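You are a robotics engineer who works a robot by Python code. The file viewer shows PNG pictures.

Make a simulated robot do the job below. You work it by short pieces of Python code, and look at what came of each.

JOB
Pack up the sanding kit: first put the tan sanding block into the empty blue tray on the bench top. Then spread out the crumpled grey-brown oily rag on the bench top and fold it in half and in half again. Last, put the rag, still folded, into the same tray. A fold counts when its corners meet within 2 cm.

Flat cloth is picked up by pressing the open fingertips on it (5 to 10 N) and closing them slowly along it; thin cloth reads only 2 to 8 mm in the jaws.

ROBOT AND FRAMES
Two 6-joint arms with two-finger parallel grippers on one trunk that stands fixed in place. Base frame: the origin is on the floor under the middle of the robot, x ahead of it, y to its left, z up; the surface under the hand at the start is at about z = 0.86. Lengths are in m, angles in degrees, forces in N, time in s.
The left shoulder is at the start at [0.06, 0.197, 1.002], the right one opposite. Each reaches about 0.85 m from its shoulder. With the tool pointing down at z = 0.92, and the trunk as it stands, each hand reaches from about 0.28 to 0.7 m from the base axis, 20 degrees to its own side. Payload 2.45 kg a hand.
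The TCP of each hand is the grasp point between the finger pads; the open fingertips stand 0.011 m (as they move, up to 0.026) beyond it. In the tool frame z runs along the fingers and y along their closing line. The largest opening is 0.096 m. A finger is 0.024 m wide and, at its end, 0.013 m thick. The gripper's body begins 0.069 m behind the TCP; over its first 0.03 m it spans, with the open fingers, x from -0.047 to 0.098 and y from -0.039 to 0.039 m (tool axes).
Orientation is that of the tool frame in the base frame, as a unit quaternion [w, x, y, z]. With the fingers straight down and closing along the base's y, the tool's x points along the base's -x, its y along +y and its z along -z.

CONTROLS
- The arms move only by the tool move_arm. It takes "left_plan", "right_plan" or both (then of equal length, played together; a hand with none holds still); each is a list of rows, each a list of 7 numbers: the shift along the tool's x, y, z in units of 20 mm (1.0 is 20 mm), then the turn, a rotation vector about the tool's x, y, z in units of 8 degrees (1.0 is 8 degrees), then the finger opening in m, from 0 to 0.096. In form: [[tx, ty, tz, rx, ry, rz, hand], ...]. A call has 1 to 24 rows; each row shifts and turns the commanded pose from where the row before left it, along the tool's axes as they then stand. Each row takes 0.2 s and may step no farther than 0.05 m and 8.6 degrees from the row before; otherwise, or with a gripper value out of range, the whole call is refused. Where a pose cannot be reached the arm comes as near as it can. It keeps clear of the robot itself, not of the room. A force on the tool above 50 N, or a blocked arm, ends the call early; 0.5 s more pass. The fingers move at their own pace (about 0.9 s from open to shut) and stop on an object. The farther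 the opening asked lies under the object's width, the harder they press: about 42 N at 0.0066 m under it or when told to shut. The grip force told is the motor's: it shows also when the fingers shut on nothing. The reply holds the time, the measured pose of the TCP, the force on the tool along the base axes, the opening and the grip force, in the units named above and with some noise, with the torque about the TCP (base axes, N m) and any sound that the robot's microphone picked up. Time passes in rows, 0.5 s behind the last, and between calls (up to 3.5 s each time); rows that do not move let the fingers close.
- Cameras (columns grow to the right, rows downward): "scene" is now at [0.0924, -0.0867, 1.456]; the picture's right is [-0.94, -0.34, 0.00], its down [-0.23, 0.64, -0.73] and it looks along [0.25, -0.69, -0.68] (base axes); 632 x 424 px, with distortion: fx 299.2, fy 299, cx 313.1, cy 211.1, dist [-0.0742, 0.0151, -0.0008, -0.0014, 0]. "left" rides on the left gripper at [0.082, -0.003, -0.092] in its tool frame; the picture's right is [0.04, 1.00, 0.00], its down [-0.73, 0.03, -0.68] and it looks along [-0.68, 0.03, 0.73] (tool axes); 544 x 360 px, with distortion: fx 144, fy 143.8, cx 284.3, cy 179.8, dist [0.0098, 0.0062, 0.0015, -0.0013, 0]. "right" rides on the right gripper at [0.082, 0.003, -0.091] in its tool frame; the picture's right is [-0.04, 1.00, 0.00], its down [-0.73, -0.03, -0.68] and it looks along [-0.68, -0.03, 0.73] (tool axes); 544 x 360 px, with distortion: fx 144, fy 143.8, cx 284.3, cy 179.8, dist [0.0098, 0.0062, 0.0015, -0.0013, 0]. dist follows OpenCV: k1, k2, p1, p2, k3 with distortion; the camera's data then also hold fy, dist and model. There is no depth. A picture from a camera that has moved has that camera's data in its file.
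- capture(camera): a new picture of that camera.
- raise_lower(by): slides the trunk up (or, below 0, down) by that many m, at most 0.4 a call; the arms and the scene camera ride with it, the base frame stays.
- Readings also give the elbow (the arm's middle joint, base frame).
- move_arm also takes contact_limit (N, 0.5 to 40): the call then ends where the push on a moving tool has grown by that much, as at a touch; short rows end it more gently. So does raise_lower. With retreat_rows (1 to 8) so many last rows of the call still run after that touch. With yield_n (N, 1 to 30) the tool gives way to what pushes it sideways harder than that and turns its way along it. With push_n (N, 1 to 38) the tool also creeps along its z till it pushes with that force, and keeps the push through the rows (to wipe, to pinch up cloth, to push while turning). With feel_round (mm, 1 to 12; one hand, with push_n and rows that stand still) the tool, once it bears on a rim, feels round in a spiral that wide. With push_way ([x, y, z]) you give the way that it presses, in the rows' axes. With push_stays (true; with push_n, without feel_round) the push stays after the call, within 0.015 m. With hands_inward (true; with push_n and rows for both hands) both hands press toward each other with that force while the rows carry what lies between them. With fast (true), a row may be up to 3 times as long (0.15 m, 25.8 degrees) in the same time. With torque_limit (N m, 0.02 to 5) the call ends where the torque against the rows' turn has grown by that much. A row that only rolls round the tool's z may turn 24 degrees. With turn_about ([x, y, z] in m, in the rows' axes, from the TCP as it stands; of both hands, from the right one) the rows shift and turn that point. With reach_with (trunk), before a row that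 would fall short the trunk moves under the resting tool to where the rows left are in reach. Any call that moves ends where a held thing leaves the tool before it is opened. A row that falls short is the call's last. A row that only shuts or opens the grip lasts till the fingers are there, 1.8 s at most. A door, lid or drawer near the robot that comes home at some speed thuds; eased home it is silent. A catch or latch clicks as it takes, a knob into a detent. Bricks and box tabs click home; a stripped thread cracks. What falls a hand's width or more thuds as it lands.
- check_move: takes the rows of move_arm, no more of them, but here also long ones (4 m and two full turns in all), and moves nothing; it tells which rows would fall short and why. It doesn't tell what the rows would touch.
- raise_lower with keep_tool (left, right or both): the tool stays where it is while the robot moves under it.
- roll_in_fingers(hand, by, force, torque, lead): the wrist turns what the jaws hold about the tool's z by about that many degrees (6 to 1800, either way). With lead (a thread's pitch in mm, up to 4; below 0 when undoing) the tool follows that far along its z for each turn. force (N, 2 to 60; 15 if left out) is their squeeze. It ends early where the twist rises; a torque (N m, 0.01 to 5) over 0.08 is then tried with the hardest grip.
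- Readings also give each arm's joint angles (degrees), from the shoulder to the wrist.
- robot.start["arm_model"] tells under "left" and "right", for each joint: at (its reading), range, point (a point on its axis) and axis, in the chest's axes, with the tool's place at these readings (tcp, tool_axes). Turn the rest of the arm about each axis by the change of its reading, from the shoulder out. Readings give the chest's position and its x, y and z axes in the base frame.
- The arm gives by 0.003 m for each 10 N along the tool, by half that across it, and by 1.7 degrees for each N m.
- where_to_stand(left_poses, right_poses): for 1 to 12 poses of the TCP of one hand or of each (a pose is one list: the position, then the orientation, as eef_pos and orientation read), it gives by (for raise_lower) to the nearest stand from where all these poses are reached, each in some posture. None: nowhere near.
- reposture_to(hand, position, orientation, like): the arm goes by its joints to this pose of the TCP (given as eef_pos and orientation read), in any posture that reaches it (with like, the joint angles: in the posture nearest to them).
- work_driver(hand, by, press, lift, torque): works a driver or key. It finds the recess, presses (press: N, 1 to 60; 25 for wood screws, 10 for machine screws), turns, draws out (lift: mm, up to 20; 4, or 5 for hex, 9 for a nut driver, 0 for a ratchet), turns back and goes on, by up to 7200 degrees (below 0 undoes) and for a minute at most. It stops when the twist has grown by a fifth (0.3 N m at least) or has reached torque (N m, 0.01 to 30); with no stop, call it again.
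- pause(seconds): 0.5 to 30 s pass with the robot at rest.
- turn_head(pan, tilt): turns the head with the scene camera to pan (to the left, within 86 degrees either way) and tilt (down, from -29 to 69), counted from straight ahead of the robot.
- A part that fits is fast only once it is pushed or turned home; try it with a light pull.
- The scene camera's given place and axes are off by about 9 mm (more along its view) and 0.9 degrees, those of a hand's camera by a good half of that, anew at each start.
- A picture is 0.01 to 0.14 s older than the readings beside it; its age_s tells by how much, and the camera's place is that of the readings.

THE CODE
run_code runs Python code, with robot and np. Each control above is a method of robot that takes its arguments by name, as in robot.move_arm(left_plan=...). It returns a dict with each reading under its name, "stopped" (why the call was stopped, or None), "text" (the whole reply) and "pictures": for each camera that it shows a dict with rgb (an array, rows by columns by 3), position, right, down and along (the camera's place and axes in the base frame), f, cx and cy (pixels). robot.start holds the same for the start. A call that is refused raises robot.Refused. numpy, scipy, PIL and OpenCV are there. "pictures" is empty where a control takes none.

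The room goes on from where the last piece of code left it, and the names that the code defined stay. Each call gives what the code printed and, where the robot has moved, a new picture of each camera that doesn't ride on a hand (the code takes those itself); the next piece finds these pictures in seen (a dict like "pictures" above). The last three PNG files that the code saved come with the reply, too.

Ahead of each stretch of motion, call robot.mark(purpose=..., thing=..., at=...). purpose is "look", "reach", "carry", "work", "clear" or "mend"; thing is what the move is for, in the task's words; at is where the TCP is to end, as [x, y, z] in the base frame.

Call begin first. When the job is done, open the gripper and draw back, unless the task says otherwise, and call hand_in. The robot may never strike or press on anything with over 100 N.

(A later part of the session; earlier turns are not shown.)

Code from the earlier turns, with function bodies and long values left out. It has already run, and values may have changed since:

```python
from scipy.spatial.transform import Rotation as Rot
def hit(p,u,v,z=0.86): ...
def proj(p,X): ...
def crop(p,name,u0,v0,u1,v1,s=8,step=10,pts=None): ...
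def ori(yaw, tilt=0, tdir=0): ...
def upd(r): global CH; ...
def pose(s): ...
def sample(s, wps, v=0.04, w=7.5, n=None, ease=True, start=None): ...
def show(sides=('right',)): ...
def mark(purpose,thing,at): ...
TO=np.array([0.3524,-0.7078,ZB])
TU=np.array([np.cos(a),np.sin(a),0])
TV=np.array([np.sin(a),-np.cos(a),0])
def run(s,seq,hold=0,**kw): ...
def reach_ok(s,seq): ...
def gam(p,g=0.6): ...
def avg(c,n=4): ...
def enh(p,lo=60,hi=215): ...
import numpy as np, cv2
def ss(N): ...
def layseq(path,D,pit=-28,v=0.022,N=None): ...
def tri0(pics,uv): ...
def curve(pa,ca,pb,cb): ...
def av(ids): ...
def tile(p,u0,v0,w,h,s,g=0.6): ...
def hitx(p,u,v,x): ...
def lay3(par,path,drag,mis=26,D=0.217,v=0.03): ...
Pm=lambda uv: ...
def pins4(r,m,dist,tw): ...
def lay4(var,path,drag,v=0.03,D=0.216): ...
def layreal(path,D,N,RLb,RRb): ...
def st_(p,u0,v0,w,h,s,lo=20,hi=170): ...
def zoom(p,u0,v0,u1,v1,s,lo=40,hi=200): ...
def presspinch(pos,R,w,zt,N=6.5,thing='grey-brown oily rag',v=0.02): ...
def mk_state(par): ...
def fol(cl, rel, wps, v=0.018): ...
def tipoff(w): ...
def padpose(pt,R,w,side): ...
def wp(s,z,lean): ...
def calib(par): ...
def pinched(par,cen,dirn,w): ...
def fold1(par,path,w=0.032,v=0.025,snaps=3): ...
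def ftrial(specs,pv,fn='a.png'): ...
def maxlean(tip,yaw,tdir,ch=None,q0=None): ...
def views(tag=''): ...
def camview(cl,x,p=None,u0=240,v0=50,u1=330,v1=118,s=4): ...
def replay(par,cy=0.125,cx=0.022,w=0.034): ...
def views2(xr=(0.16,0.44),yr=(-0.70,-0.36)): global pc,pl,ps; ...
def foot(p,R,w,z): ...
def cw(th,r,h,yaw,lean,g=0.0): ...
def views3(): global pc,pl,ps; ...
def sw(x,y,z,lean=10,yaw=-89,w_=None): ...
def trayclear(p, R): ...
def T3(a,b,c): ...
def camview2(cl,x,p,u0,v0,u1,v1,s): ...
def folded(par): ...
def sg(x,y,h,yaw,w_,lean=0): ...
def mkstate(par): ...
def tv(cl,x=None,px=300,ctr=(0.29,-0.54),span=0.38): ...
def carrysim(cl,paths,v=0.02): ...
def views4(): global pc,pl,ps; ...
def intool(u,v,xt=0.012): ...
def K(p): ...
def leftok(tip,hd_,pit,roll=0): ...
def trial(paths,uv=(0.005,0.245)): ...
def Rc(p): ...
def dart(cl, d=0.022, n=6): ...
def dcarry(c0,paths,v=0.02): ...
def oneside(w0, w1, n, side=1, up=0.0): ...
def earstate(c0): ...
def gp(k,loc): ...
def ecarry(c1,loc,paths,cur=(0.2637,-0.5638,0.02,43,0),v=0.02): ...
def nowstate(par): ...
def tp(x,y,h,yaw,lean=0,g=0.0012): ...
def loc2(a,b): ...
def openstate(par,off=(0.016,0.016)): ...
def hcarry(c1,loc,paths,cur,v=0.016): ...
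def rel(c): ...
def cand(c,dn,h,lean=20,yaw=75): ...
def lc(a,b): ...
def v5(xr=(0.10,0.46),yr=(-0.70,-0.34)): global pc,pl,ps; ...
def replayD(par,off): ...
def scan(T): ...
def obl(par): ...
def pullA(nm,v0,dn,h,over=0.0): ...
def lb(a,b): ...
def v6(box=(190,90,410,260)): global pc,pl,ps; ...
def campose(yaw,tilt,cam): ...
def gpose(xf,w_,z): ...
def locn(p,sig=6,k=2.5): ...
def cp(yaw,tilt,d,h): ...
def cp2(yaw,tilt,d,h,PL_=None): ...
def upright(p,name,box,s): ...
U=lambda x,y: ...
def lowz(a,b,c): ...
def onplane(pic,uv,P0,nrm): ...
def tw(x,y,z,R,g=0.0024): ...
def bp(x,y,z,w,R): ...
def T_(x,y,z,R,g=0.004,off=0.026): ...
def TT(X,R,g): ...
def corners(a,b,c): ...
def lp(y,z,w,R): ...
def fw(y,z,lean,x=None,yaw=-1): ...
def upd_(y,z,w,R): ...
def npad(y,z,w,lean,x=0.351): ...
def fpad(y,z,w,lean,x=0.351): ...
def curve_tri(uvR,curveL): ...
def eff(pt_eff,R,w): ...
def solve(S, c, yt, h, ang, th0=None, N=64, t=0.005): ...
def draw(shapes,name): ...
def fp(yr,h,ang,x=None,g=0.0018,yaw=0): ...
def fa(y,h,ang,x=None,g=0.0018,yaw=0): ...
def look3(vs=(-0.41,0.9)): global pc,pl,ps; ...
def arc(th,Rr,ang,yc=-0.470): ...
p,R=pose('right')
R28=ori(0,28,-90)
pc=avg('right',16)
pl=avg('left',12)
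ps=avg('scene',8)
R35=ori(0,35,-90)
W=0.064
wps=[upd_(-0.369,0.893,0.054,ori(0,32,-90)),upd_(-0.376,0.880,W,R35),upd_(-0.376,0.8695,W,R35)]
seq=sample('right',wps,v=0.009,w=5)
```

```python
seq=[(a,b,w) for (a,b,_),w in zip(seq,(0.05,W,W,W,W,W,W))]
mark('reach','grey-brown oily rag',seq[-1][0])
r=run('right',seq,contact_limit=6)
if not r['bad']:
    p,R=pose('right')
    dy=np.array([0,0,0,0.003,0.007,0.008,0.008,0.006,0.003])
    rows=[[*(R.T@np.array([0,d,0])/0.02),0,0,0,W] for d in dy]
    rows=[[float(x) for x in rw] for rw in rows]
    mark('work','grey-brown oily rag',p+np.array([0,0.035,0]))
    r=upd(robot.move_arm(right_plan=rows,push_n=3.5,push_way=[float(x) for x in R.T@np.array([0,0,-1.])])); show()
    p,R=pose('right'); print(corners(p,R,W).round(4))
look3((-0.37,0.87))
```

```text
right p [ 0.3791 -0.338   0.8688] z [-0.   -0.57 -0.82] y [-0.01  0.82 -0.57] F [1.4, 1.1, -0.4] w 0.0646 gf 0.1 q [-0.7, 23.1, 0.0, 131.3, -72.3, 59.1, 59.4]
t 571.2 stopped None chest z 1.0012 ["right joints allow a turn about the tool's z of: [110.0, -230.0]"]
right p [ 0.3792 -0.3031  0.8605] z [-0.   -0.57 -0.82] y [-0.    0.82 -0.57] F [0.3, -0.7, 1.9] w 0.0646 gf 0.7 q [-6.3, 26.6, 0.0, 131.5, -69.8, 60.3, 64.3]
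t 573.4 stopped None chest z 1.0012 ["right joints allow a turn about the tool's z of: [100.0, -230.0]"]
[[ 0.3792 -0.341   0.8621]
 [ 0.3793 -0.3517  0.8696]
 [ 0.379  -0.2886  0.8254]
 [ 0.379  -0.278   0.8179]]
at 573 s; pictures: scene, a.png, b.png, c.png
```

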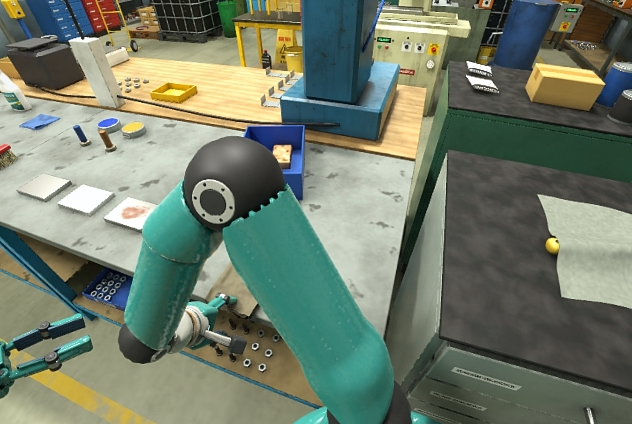

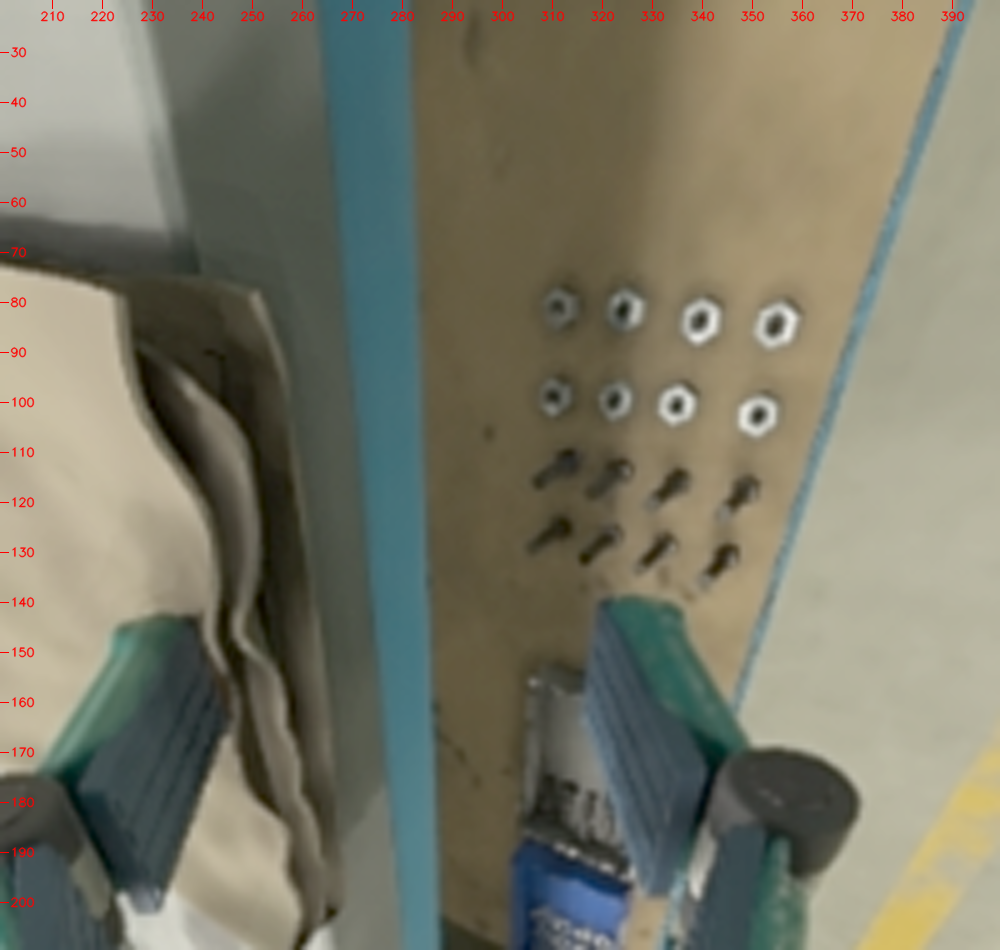

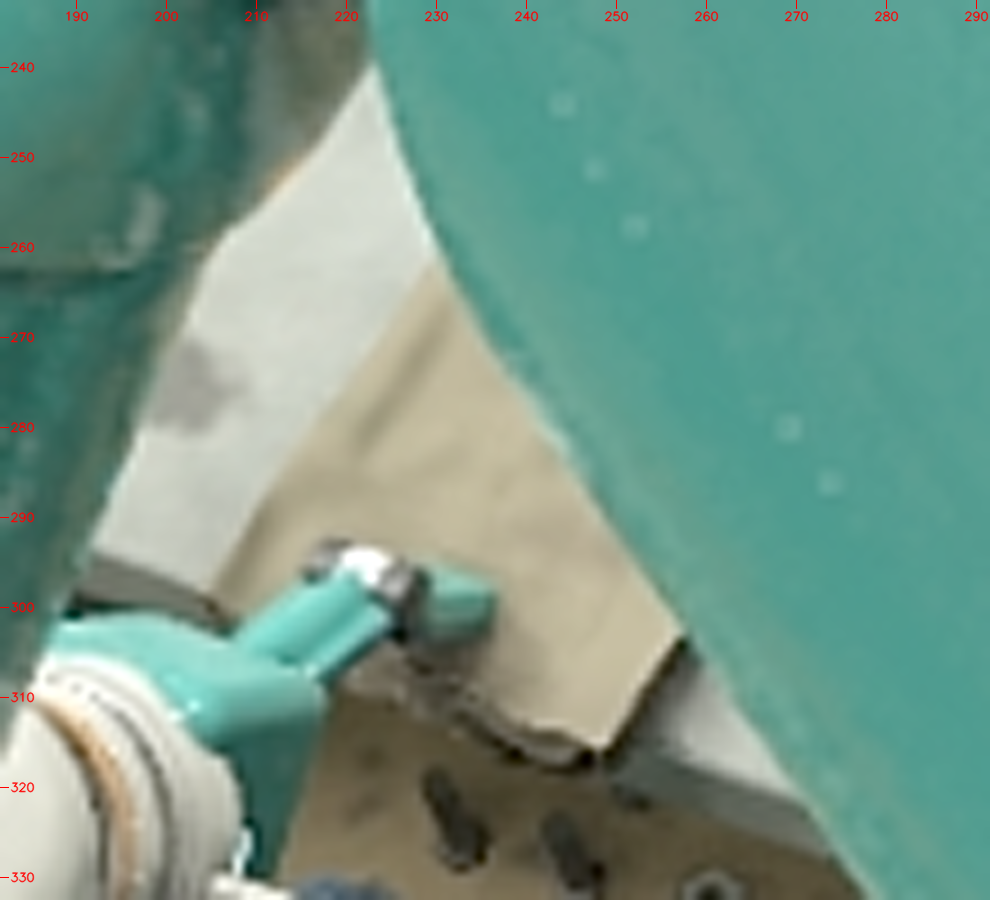

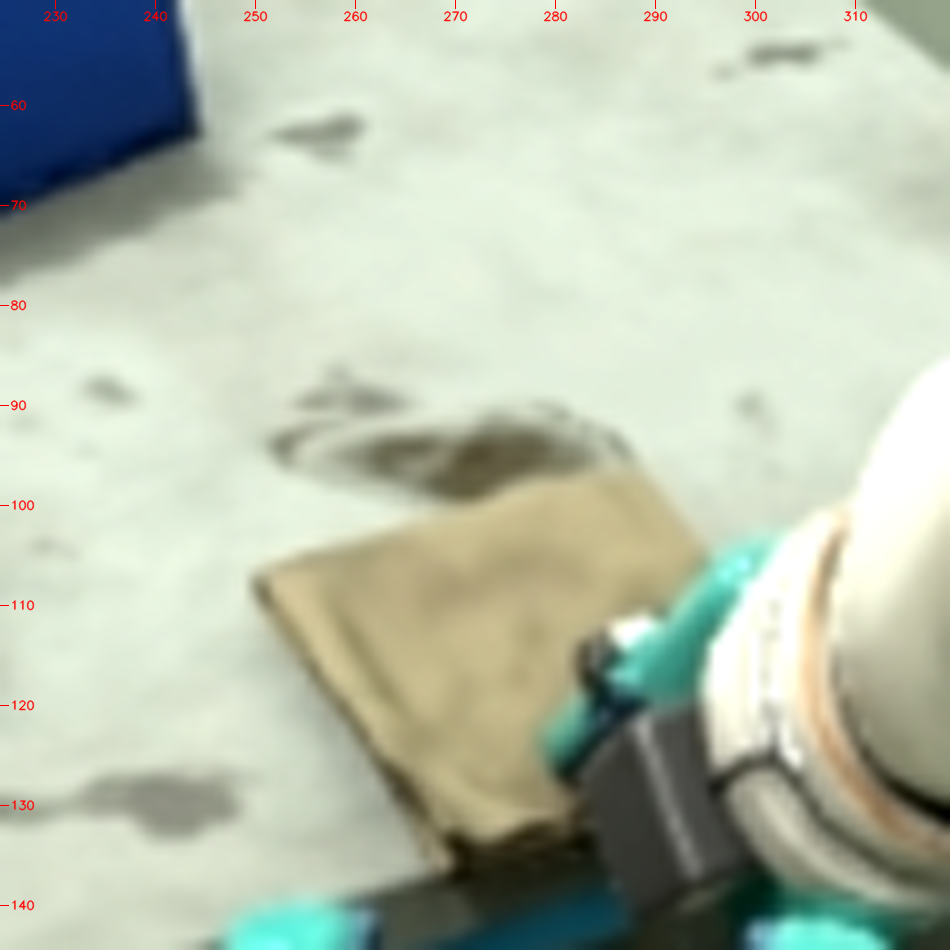

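```python
print('hinge',hit(pl,250,107.5,0.866).round(4),'was',hit(pl,247,103,0.866).round(4))
print('B',T3((251.5,77.5),(248.5,318.5),None),hit(pc,251.5,77.5,0.862).round(4))
print('C',T3((223.5,78),(248,315.5),None))
print('K1',T3((266,203),None,(268.5,137)),hit(pl,268.5,137,0.863).round(4))
for uv in [(257,100),(260,130),(263,160)]: print(hit(pc,*uv,0.862).round(4))
print('bench edge',hit(pc,232,45,0.8595).round(4),hit(pc,236,62,0.8595).round(4))
crop(gam(pc,0.5),'a.png',205,60,285,215,7,5)
```

```text
hinge [ 0.4347 -0.4499  0.866 ] was [ 0.435  -0.4727  0.866 ]
B ([0.325, -0.32, 0.859], np.float64(0.0008)) [ 0.3258 -0.3177  0.862 ]
C ([0.323, -0.318, 0.879], np.float64(0.0014))
K1 ([0.435, -0.324, 0.864], np.float64(0.0008)) [ 0.4346 -0.3259  0.863 ]
[ 0.3363 -0.3161  0.862 ]
[ 0.3544 -0.3174  0.862 ]
[ 0.3791 -0.3191  0.862 ]
bench edge [ 0.3131 -0.3306  0.8595] [ 0.3198 -0.3302  0.8595]
at 573 s; pictures: a.png
```

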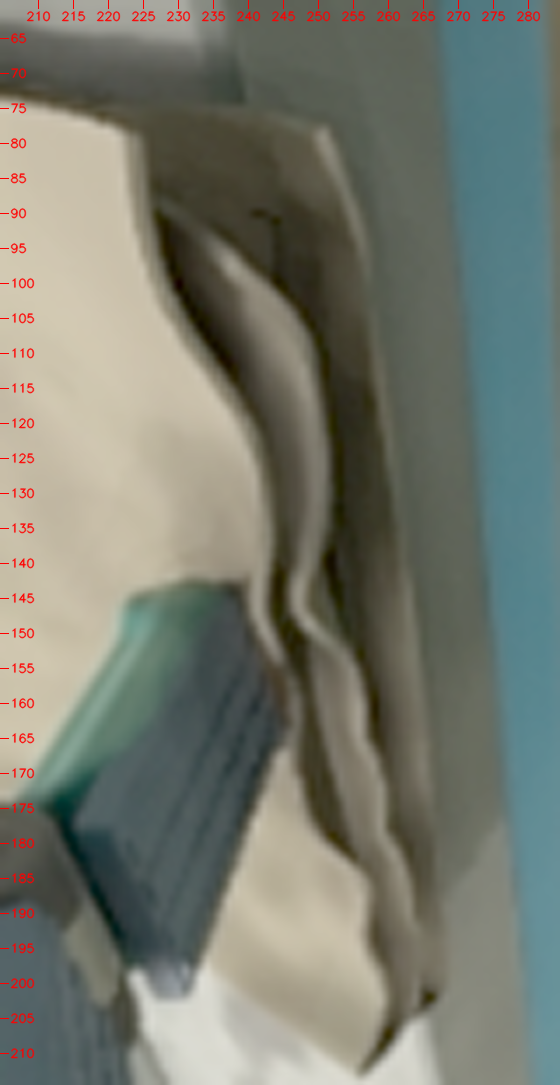

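```python
def ux(x,y,z,w,R): return (padpose([x,y,z],R,w,-1),R,w)
def lx(x,y,z,w,R): return (padpose([x,y,z],R,w,1),R,w)
XS=0.358
seq=[ux(0.379,-0.342,0.871,W,R35),ux(0.375,-0.347,0.880,W,R35),ux(0.365,-0.354,0.882,W,R35),ux(0.359,-0.356,0.875,W,R35),ux(XS,-0.356,0.867,W,R35),ux(XS,-0.356,0.8632,W,R35)]
if reach_ok('right',seq+[ux(XS,-0.343,0.862,W,R35)]):
    mark('reach','grey-brown oily rag',seq[-1][0])
    r=run('right',seq)
    p,R=pose('right')
    rows=[[float(x) for x in [*(R.T@np.array([0,d,0])/0.02),0,0,0,W]] for d in (0,0,0,0.003,0.004,0.004,0.002)]
    mark('work','grey-brown oily rag',p+np.array([0,0.013,0]))
    r=upd(robot.move_arm(right_plan=rows,push_n=3.0,push_way=[float(x) for x in R.T@np.array([0,0,-1.])])); show()
    p,R=pose('right'); print(corners(p,R,W).round(4))
look3((-0.37,0.87))
crop(gam(pc,0.5),'a.png',205,80,295,235,7,5)
```

```text
right p [ 0.3579 -0.3173  0.8619] z [-0.01 -0.57 -0.82] y [-0.    0.82 -0.57] F [-0.4, -0.2, 1.7] w 0.0646 gf 1.1 q [-4.0, 23.6, 0.0, 135.9, -72.5, 58.9, 65.6]
t 574.9 stopped None chest z 1.0013 ["right joints allow a turn about the tool's z of: [100.0, -230.0]"]
right p [ 0.3582 -0.3038  0.8629] z [-0.   -0.57 -0.82] y [-0.    0.82 -0.57] F [-0.1, -0.2, 2.9] w 0.0646 gf 1.6 q [-6.3, 24.6, 0.0, 135.9, -71.1, 59.5, 67.0]
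t 576.7 stopped None chest z 1.0012 ["right joints allow a turn about the tool's z of: [100.0, -240.0]"]
[[ 0.3582 -0.3417  0.8644]
 [ 0.3582 -0.3524  0.8719]
 [ 0.3581 -0.2893  0.8278]
 [ 0.3581 -0.2786  0.8204]]
at 577 s; pictures: scene, b.png, c.png, a.png
```

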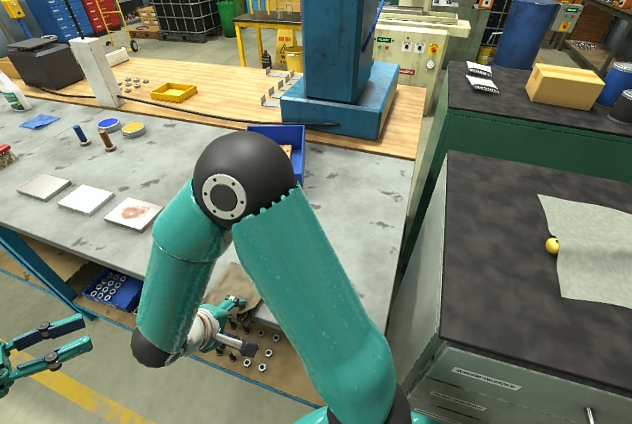

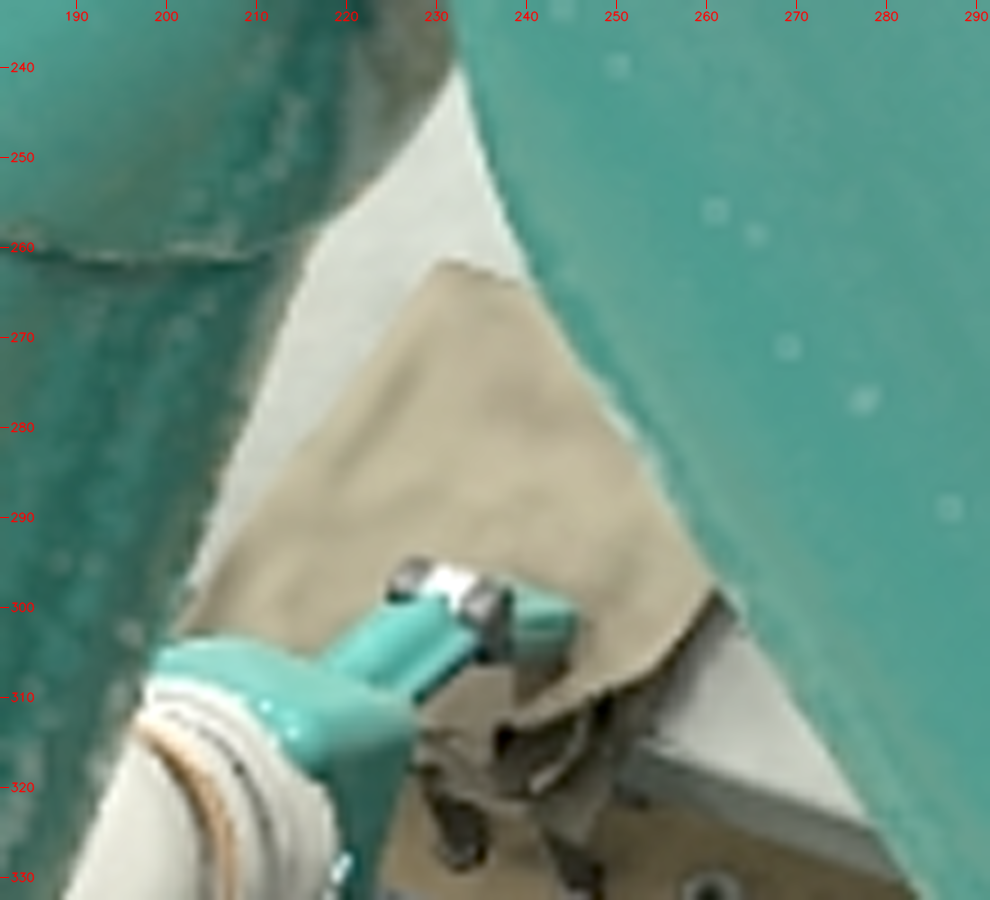

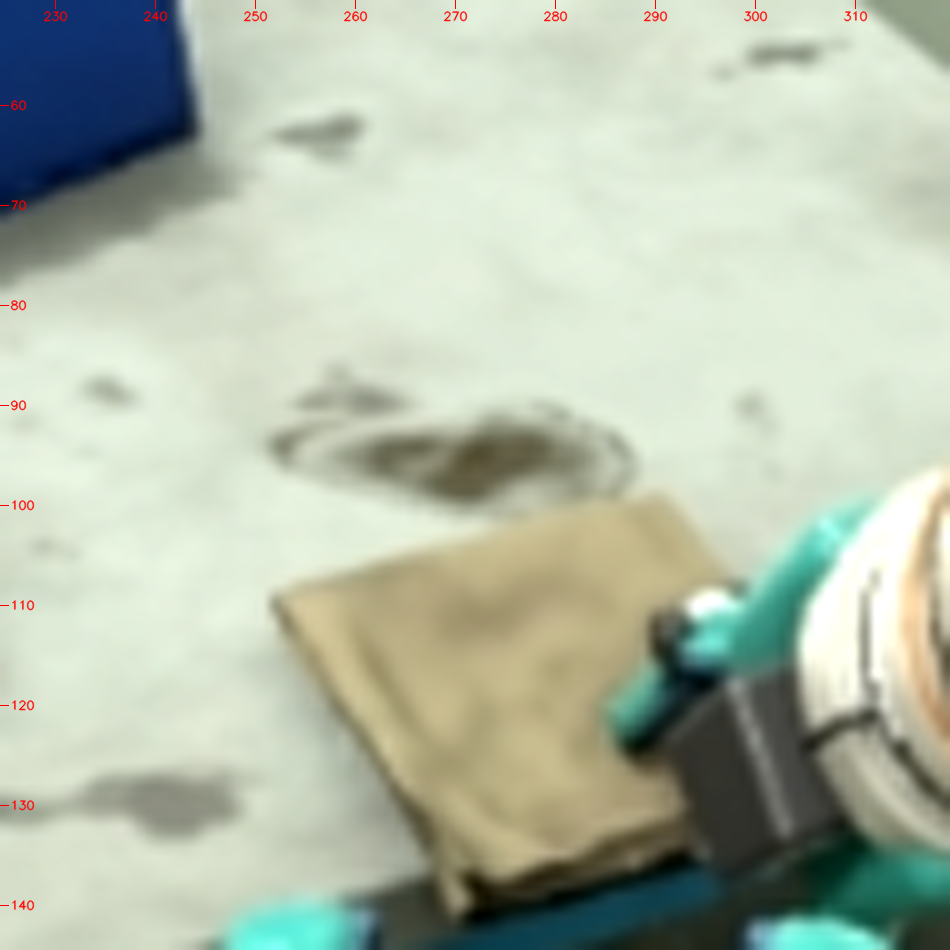

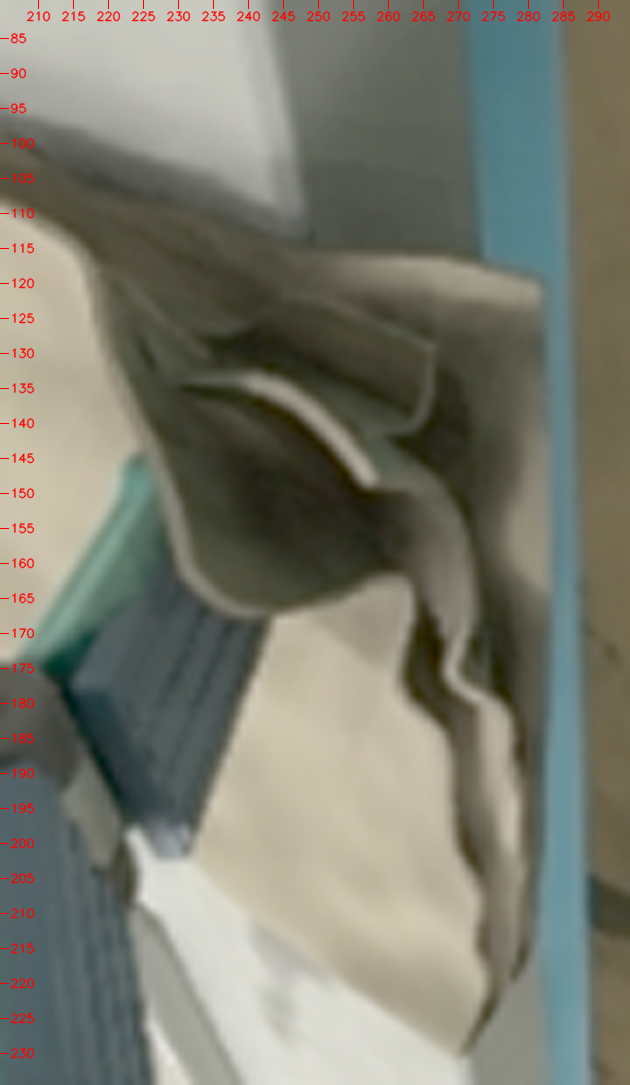

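```python
XS=0.359
seq=[lx(XS,-0.294,0.831,W,ori(0,39,-90)),lx(XS,-0.302,0.833,0.060,ori(0,45,-90)),lx(XS,-0.311,0.835,0.060,ori(0,52,-90)),lx(XS,-0.319,0.838,0.056,ori(0,59,-90)),lx(XS,-0.3245,0.841,0.052,ori(0,65,-90)),lx(XS,-0.327,0.844,0.048,ori(0,68,-90))]
for s_ in seq: print(corners(*s_)[:,1:].round(4).tolist(),round(s_[2],4))
if reach_ok('right',seq):
    mark('reach','grey-brown oily rag',seq[-1][0])
    r=run('right',seq)
look3((-0.37,0.87))
crop(gam(pc,0.5),'a.png',225,80,335,235,7,5)
```

```text
[[-0.3437, 0.8713], [-0.3538, 0.8795], [-0.294, 0.831], [-0.2839, 0.8228]] 0.064
[[-0.3444, 0.8754], [-0.3536, 0.8846], [-0.302, 0.833], [-0.2928, 0.8238]] 0.06
[[-0.3479, 0.8823], [-0.3559, 0.8925], [-0.311, 0.835], [-0.303, 0.8248]] 0.06
[[-0.3478, 0.886], [-0.3545, 0.8971], [-0.319, 0.838], [-0.3123, 0.8269]] 0.056
[[-0.3465, 0.8881], [-0.352, 0.8999], [-0.3245, 0.841], [-0.319, 0.8292]] 0.052
[[-0.345, 0.8885], [-0.3499, 0.9006], [-0.327, 0.844], [-0.3221, 0.8319]] 0.048
right p [ 0.3596 -0.3156  0.8719] z [ 0.01 -0.93 -0.37] y [-0.    0.37 -0.93] F [-0.2, -0.3, -0.1] w 0.0484 gf 0.1 q [-12.5, 44.9, 0.0, 133.6, -77.7, 88.3, 88.5]
t 578.3 stopped None chest z 1.0012 ["right joints allow a turn about the tool's z of: [80.0, -260.0]"]
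at 578 s; pictures: scene, b.png, c.png, a.png
```

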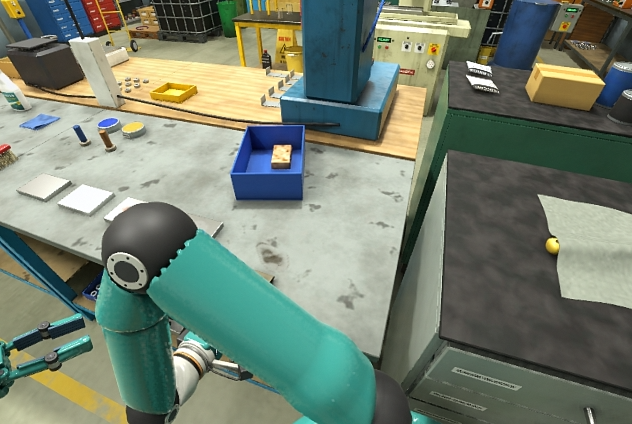

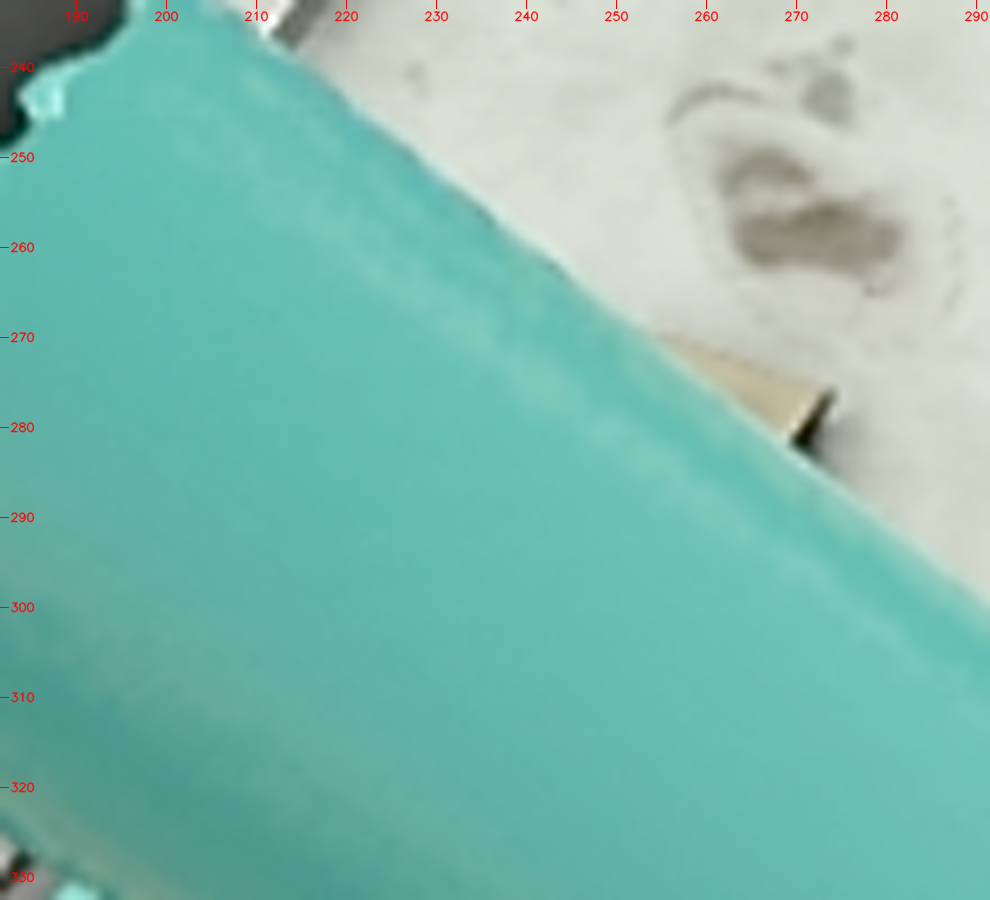

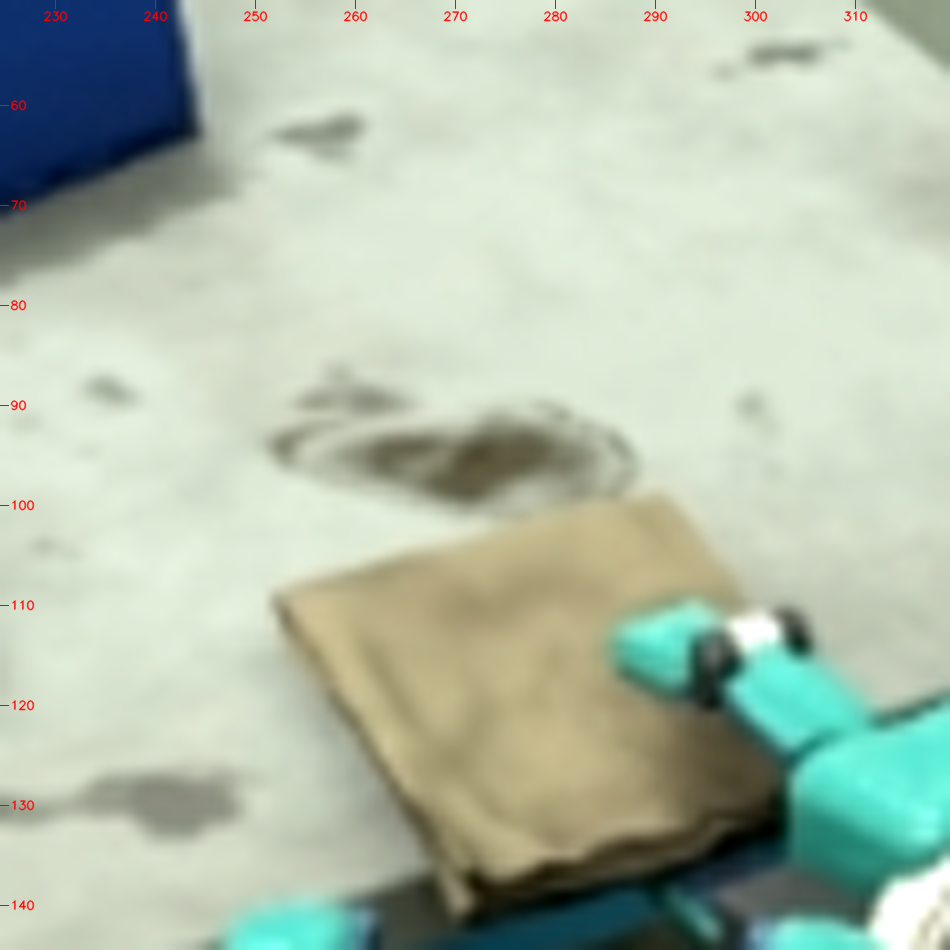

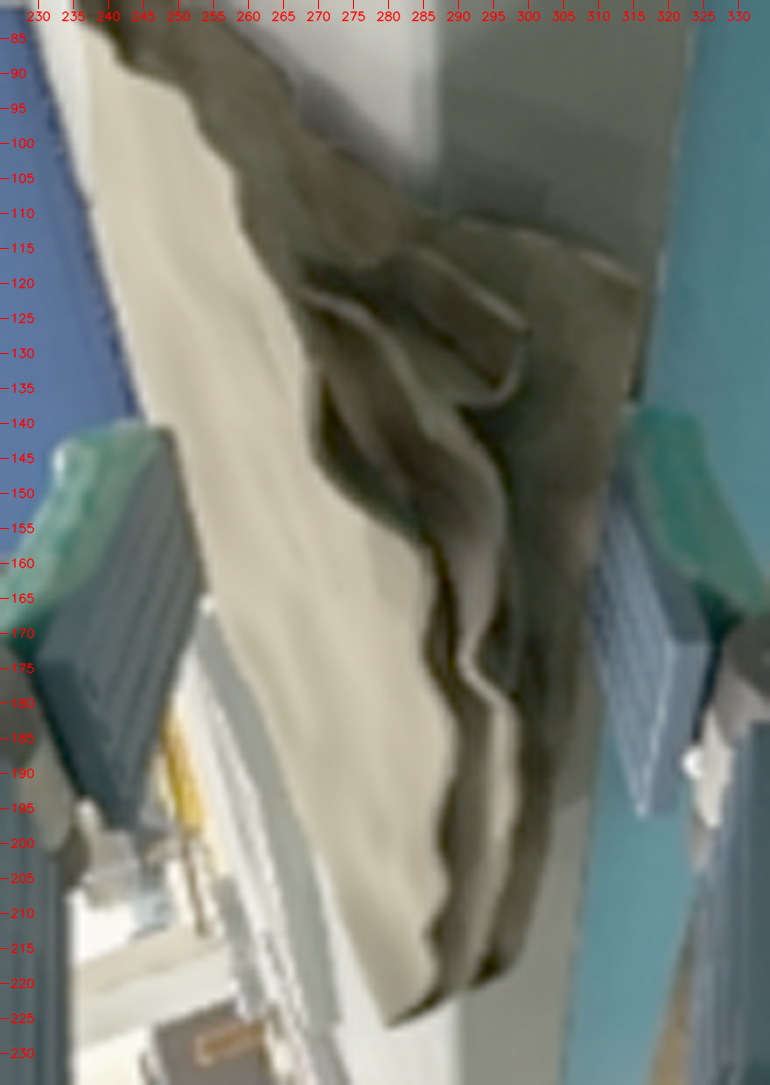

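```python
pT=avg('scene',12)
crop(gam(pT,0.7),'a.png',222,115,318,210,10,5)
crop(gam(pc,0.6),'b.png',150,0,330,240,4,10)
def tray2w(a,b,z): return np.r_[TO[:2]+a*np.array(TU[:2])+b*np.array(TV[:2]),z]
def w2tray(X): X=np.array(X); return np.array([(X[:2]-TO[:2])@TU[:2],(X[:2]-TO[:2])@TV[:2],X[2]])
print(proj(pT,[tray2w(a,b,z) for z in (0.955,0.859) for a,b in ((0,0),(0.198,0),(0.198,0.28),(0,0.28))]).round(1))
```

```text
[[300.9 173.1]
 [229.6 173.2]
 [247.  124.8]
 [304.2 124.5]
 [302.  199.2]
 [235.9 199.1]
 [251.  148.6]
 [304.9 148.5]]
at 578 s; pictures: a.png, b.png
```

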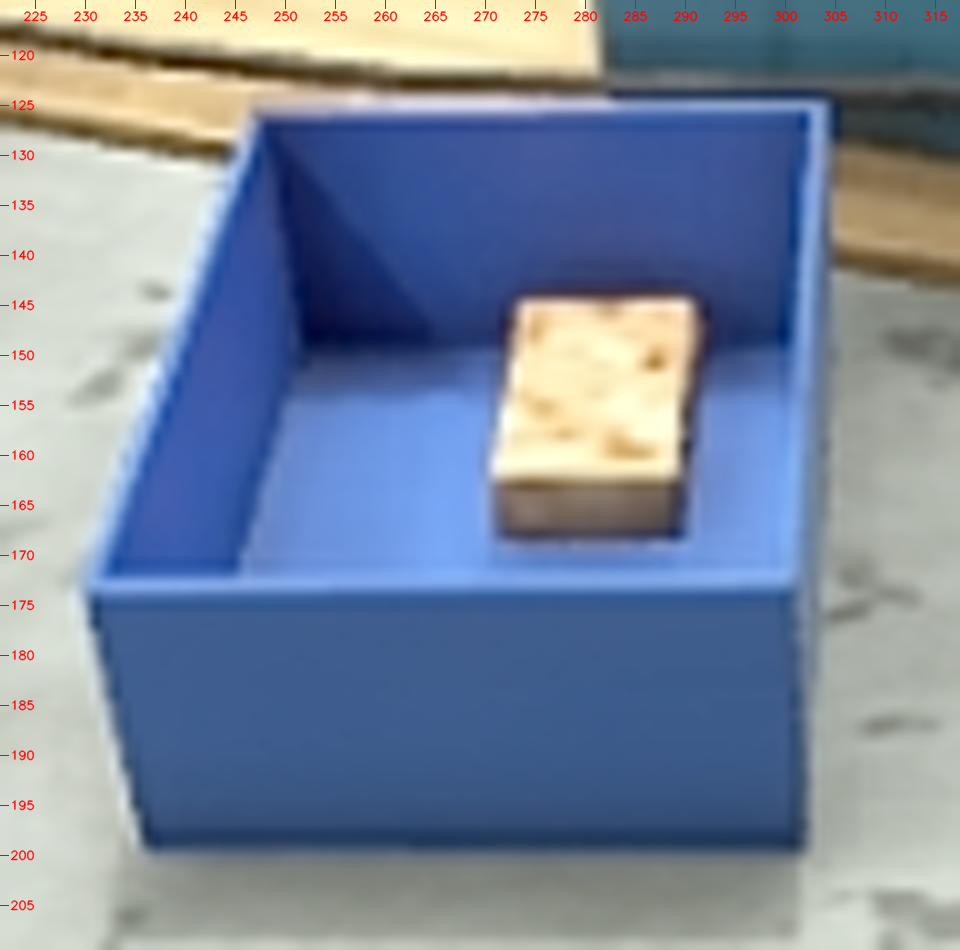

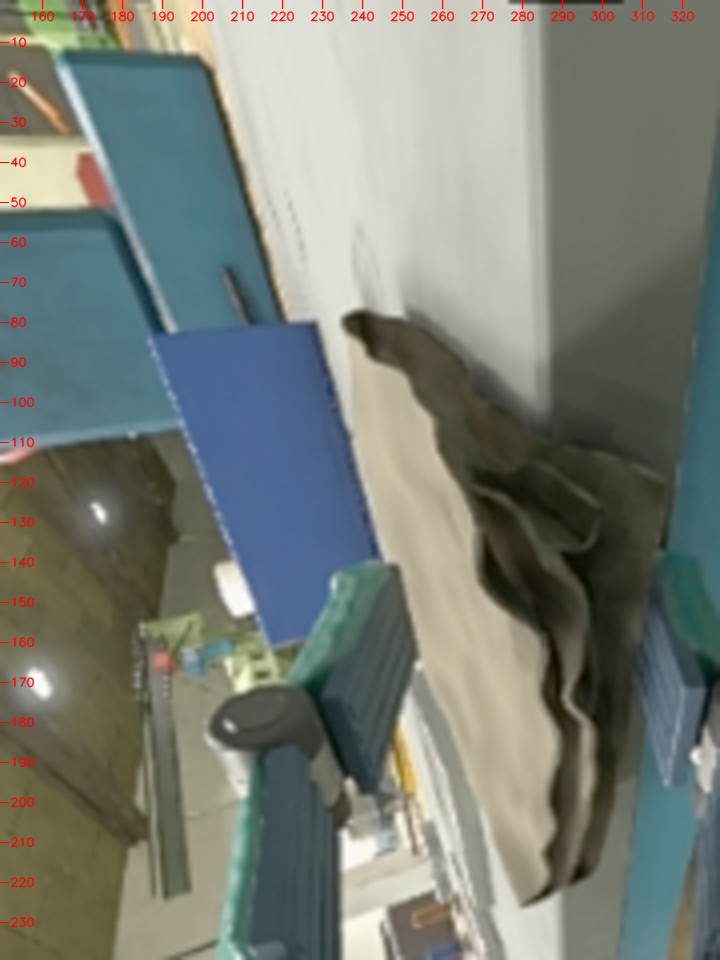

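```python
for uv in [(271,168.5),(290,168.5)]: print(w2tray(hit(pT,*uv,0.864)).round(4))
for uv in [(270.7,162),(289.7,162),(273,144.5),(291,144.5)]: print(w2tray(hit(pT,*uv,0.891)).round(4))
print('floor corners',[w2tray(hit(pT,*uv,0.864)).round(3) for uv in [(252,149),(300.5,149),(245.3,171)]])
XS=0.357
R70=ori(0,70,-90)
seq=[lx(0.358,-0.3285,0.849,0.040,R70),lx(XS,-0.329,0.854,0.031,R70),lx(XS,-0.3295,0.858,0.023,R70),lx(XS,-0.330,0.861,0.016,R70),lx(XS,-0.3305,0.862,0.0095,R70),lx(XS,-0.3305,0.8625,0.0034,R70)]
for s_ in seq: print(corners(*s_)[:,1:].round(4).tolist(),round(s_[2],4))
if reach_ok('right',seq):
    mark('reach','grey-brown oily rag',seq[-1][0])
    r=run('right',seq,hold=2)
look3((-0.37,0.87))
crop(gam(pc,0.5),'a.png',225,70,335,235,7,5)
```

```text
[0.1088 0.1483 0.864 ]
[0.0454 0.1483 0.864 ]
[0.1069 0.1469 0.891 ]
[0.0447 0.1468 0.891 ]
[0.1111 0.2551 0.891 ]
[0.0475 0.2549 0.891 ]
floor corners [array([0.192, 0.269, 0.864]), array([0.015, 0.268, 0.864]), array([0.193, 0.135, 0.864])]
[[-0.3422, 0.8866], [-0.3466, 0.8988], [-0.3285, 0.849], [-0.3241, 0.8368]] 0.04
[[-0.3396, 0.8831], [-0.344, 0.8953], [-0.329, 0.854], [-0.3246, 0.8418]] 0.031
[[-0.3374, 0.8796], [-0.3418, 0.8918], [-0.3295, 0.858], [-0.3251, 0.8458]] 0.023
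[[-0.3355, 0.876], [-0.3399, 0.8883], [-0.33, 0.861], [-0.3256, 0.8488]] 0.016
[[-0.3337, 0.8709], [-0.3382, 0.8831], [-0.3305, 0.862], [-0.3261, 0.8498]] 0.0095
[[-0.3317, 0.8657], [-0.3361, 0.8779], [-0.3305, 0.8625], [-0.3261, 0.8503]] 0.0034
right p [ 0.3571 -0.307   0.8743] z [ 0.   -0.94 -0.34] y [ 0.01  0.34 -0.94] F [0.4, -0.4, -0.4] w 0.0034 gf 13.6 q [-14.2, 46.9, 0.0, 132.9, -75.9, 90.2, 90.1]
t 579.9 stopped None chest z 1.0012 ["right joints allow a turn about the tool's z of: [80.0, -260.0]"]
at 580 s; pictures: scene, b.png, c.png, a.png
```

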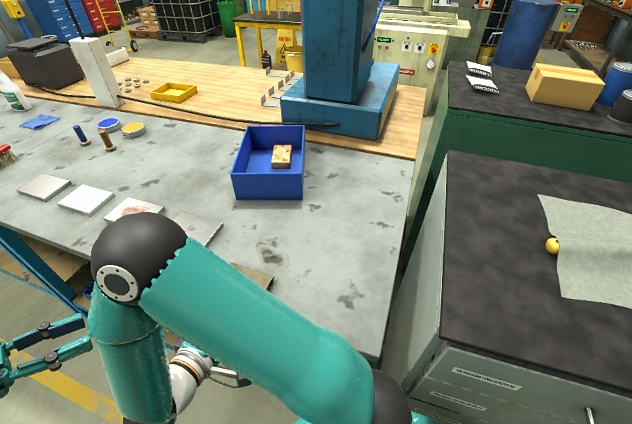

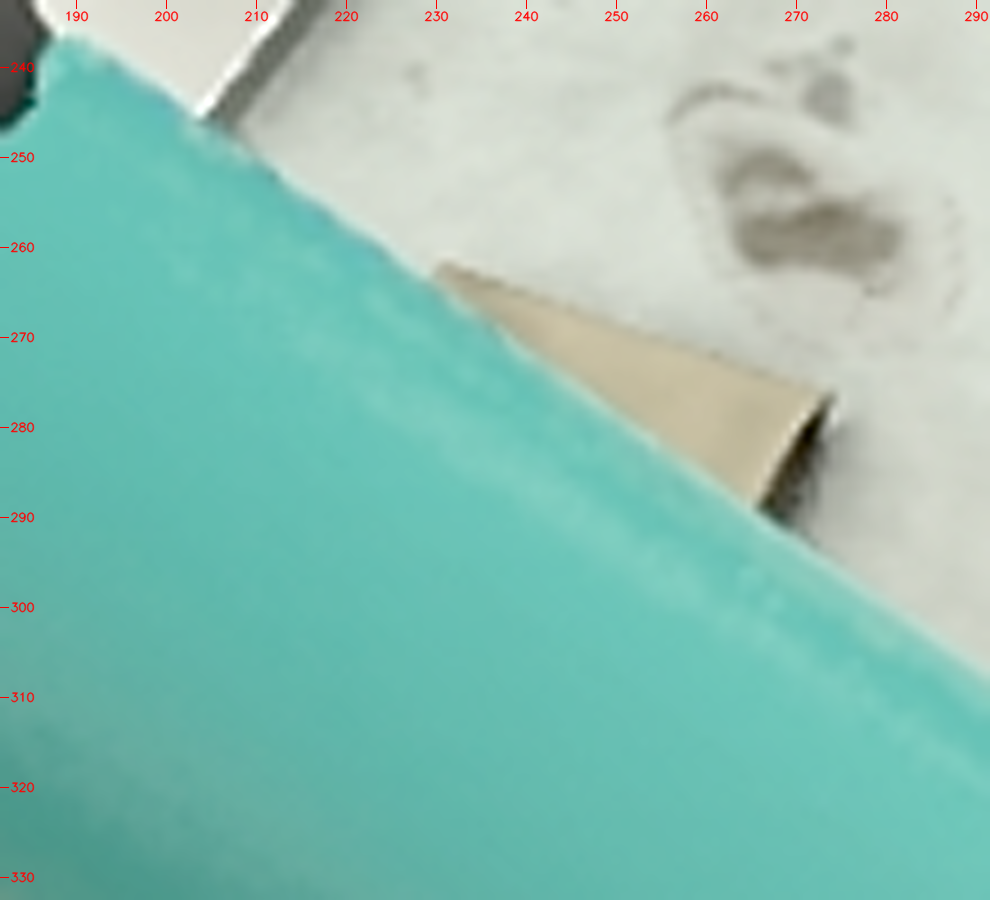

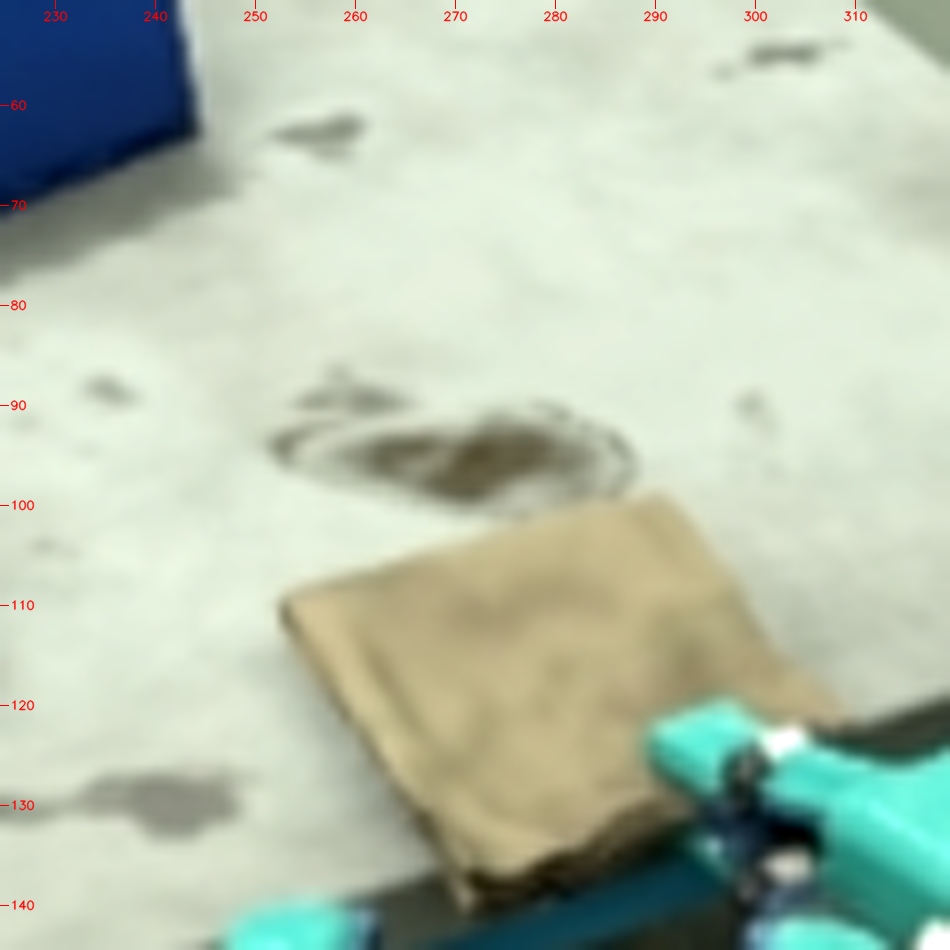

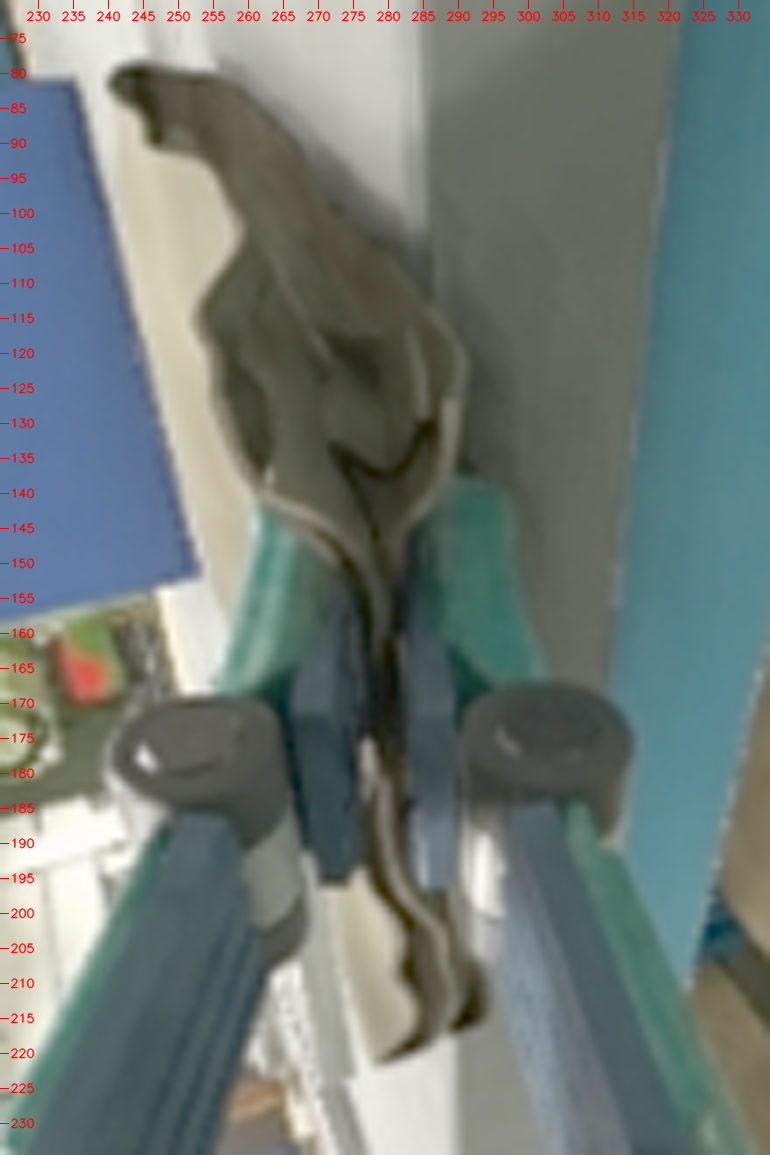

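```python
FL=0.865; RIM=0.956; WT=0.007
def handpts(w):
    P_=[]
    for sy in (-1,1):
        prof=[(tipoff(w),w/2+0.013,0.012),(-0.012,w/2+0.022,0.015),(-0.069,0.039,0.018)]
        for (z0,y0,x0),(z1,y1,x1) in zip(prof[:-1],prof[1:]):
            for t in np.linspace(0,1,8):
                for sx in (-1,1): P_.append([sx*(x0+(x1-x0)*t),sy*(y0+(y1-y0)*t),z0+(z1-z0)*t])
    for z in (-0.069,-0.08,-0.09,-0.1,-0.13,-0.16):
        for x in (-0.047,-0.02,0,0.02,0.047):
            for y in (-0.039,-0.02,0,0.02,0.039): P_.append([x,y,z])
    for z in (-0.069,-0.09,-0.11):
        for x in (0.06,0.08,0.098):
            for y in (-0.025,0,0.025): P_.append([x,y,z])
    return np.array(P_)
def wallclear(p,R,w):
    X=p+handpts(w)@R.T
    a=(X[:,:2]-TO[:2])@np.array(TU[:2]); b=(X[:,:2]-TO[:2])@np.array(TV[:2]); dz=np.maximum(X[:,2]-RIM,0)
    best=1
    for (a0,a1,b0,b1) in ((0,0.198,0,WT),(0,WT,0,0.28),(0.198-WT,0.198,0,0.28)):
        da=np.maximum(np.maximum(a0-a,a-a1),0); db=np.maximum(np.maximum(b0-b,b-b1),0)
        best=min(best,np.sqrt(da**2+db**2+dz**2).min())
    ins=(a>WT)&(b>WT)
    if ((~ins)&(dz==0)&(a>-0.03)&(b>-0.03)).any(): best=-0.001
    return best
def Rlay(psi,lam,tau):
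    d=np.array([np.cos(np.radians(psi)),np.sin(np.radians(psi)),0])
    return Rot.from_rotvec(-d*np.radians(tau)).as_matrix()@ori(psi+90,lam,psi)
SH=np.array([0.06,-0.197,1.0012])
def wr(tip,R,up=0): return np.linalg.norm(tip-R[:,2]*0.247-SH-np.array([0,0,up]))
print(Rlay(18.7,20,12)[:,2])
res=[]
for psi in (18.7,12,5,-2,-9):
    e=np.radians(psi-18.7); d=np.array([np.cos(e),-np.sin(e)]); s=np.array([np.sin(e),np.cos(e)])   # tray axes (a,b); s = corner (camera) side
    for lam in (15,20,25,30):
        for tau in (0,5,10,15,20):
            R=Rlay(psi,lam,tau)
            for ht in (0.025,0.035,0.045):
                L=np.sqrt(0.102**2-(ht-0.005)**2); best=None
                for a in np.arange(0.05,0.1,0.003):
                    for b in np.arange(0.06,0.125,0.003):
                        t2=np.array([a,b]); c0=t2+d*L
                        cs=np.array([c0+s*0.034,c0-s*0.079,c0-d*0.128+s*0.034,c0-d*0.128-s*0.079])
                        m=min(cs[:,0].min()-WT,0.198-WT-cs[:,0].max(),cs[:,1].min()-WT,-(np.array([0.109,0.147])-c0)@s*-1-0.034,(np.array([0.045,0.147])-c0)@s-0.034)
                        if m<0.004: continue
                        tip=tray2w(a,b,FL+ht); p=tip-R[:,2]*0.0233
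                        rr=0.618-wr(tip,R)
                        if rr<0: continue
                        sc=min(m*1.3,wallclear(p,R,0.03))
                        if best is None or sc>best[0]: best=(round(sc,4),psi,lam,tau,ht,round(a,3),round(b,3),round(m,4),round(rr,4))
                if best and best[0]>0.005: res.append(best)
for b_ in sorted(res,key=lambda x:(x[4],x[3],-x[0])): print(*b_)
```

```text
[ 0.38660414 -0.07540329 -0.91915808]
0.0104 18.7 15 20 0.025 0.083 0.096 0.008 0.001
0.0104 12 15 20 0.025 0.074 0.099 0.0084 0.0045
0.0065 18.7 20 20 0.025 0.086 0.093 0.005 0.0064
0.006 12 20 20 0.025 0.077 0.096 0.0054 0.0123
0.0125 12 15 20 0.035 0.074 0.099 0.0096 0.0026
0.0096 18.7 20 20 0.035 0.086 0.096 0.0075 0.0016
0.0096 12 20 20 0.035 0.077 0.099 0.008 0.0076
0.0091 18.7 15 20 0.035 0.086 0.093 0.007 0.0013
0.0057 5 15 20 0.035 0.065 0.096 0.005 0.0106
0.0055 5 20 20 0.035 0.071 0.096 0.005 0.0175
0.0054 5 25 15 0.045 0.077 0.096 0.0041 0.0038
0.0124 12 15 20 0.045 0.074 0.099 0.0096 0.0005
0.0124 12 20 20 0.045 0.077 0.099 0.0096 0.0056
0.0104 18.7 20 20 0.045 0.083 0.096 0.01 0.0002
0.0091 18.7 15 20 0.045 0.08 0.093 0.007 0.0005
0.0077 18.7 25 20 0.045 0.089 0.096 0.0082 0.0014
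0.0073 12 25 20 0.045 0.083 0.096 0.0056 0.0121
0.0056 5 15 20 0.045 0.074 0.099 0.0043 0.0036
0.0056 5 20 20 0.045 0.074 0.099 0.0043 0.012
0.0056 5 25 20 0.045 0.074 0.099 0.0043 0.0193
at 580 s; pictures: none, as the robot has not moved
```

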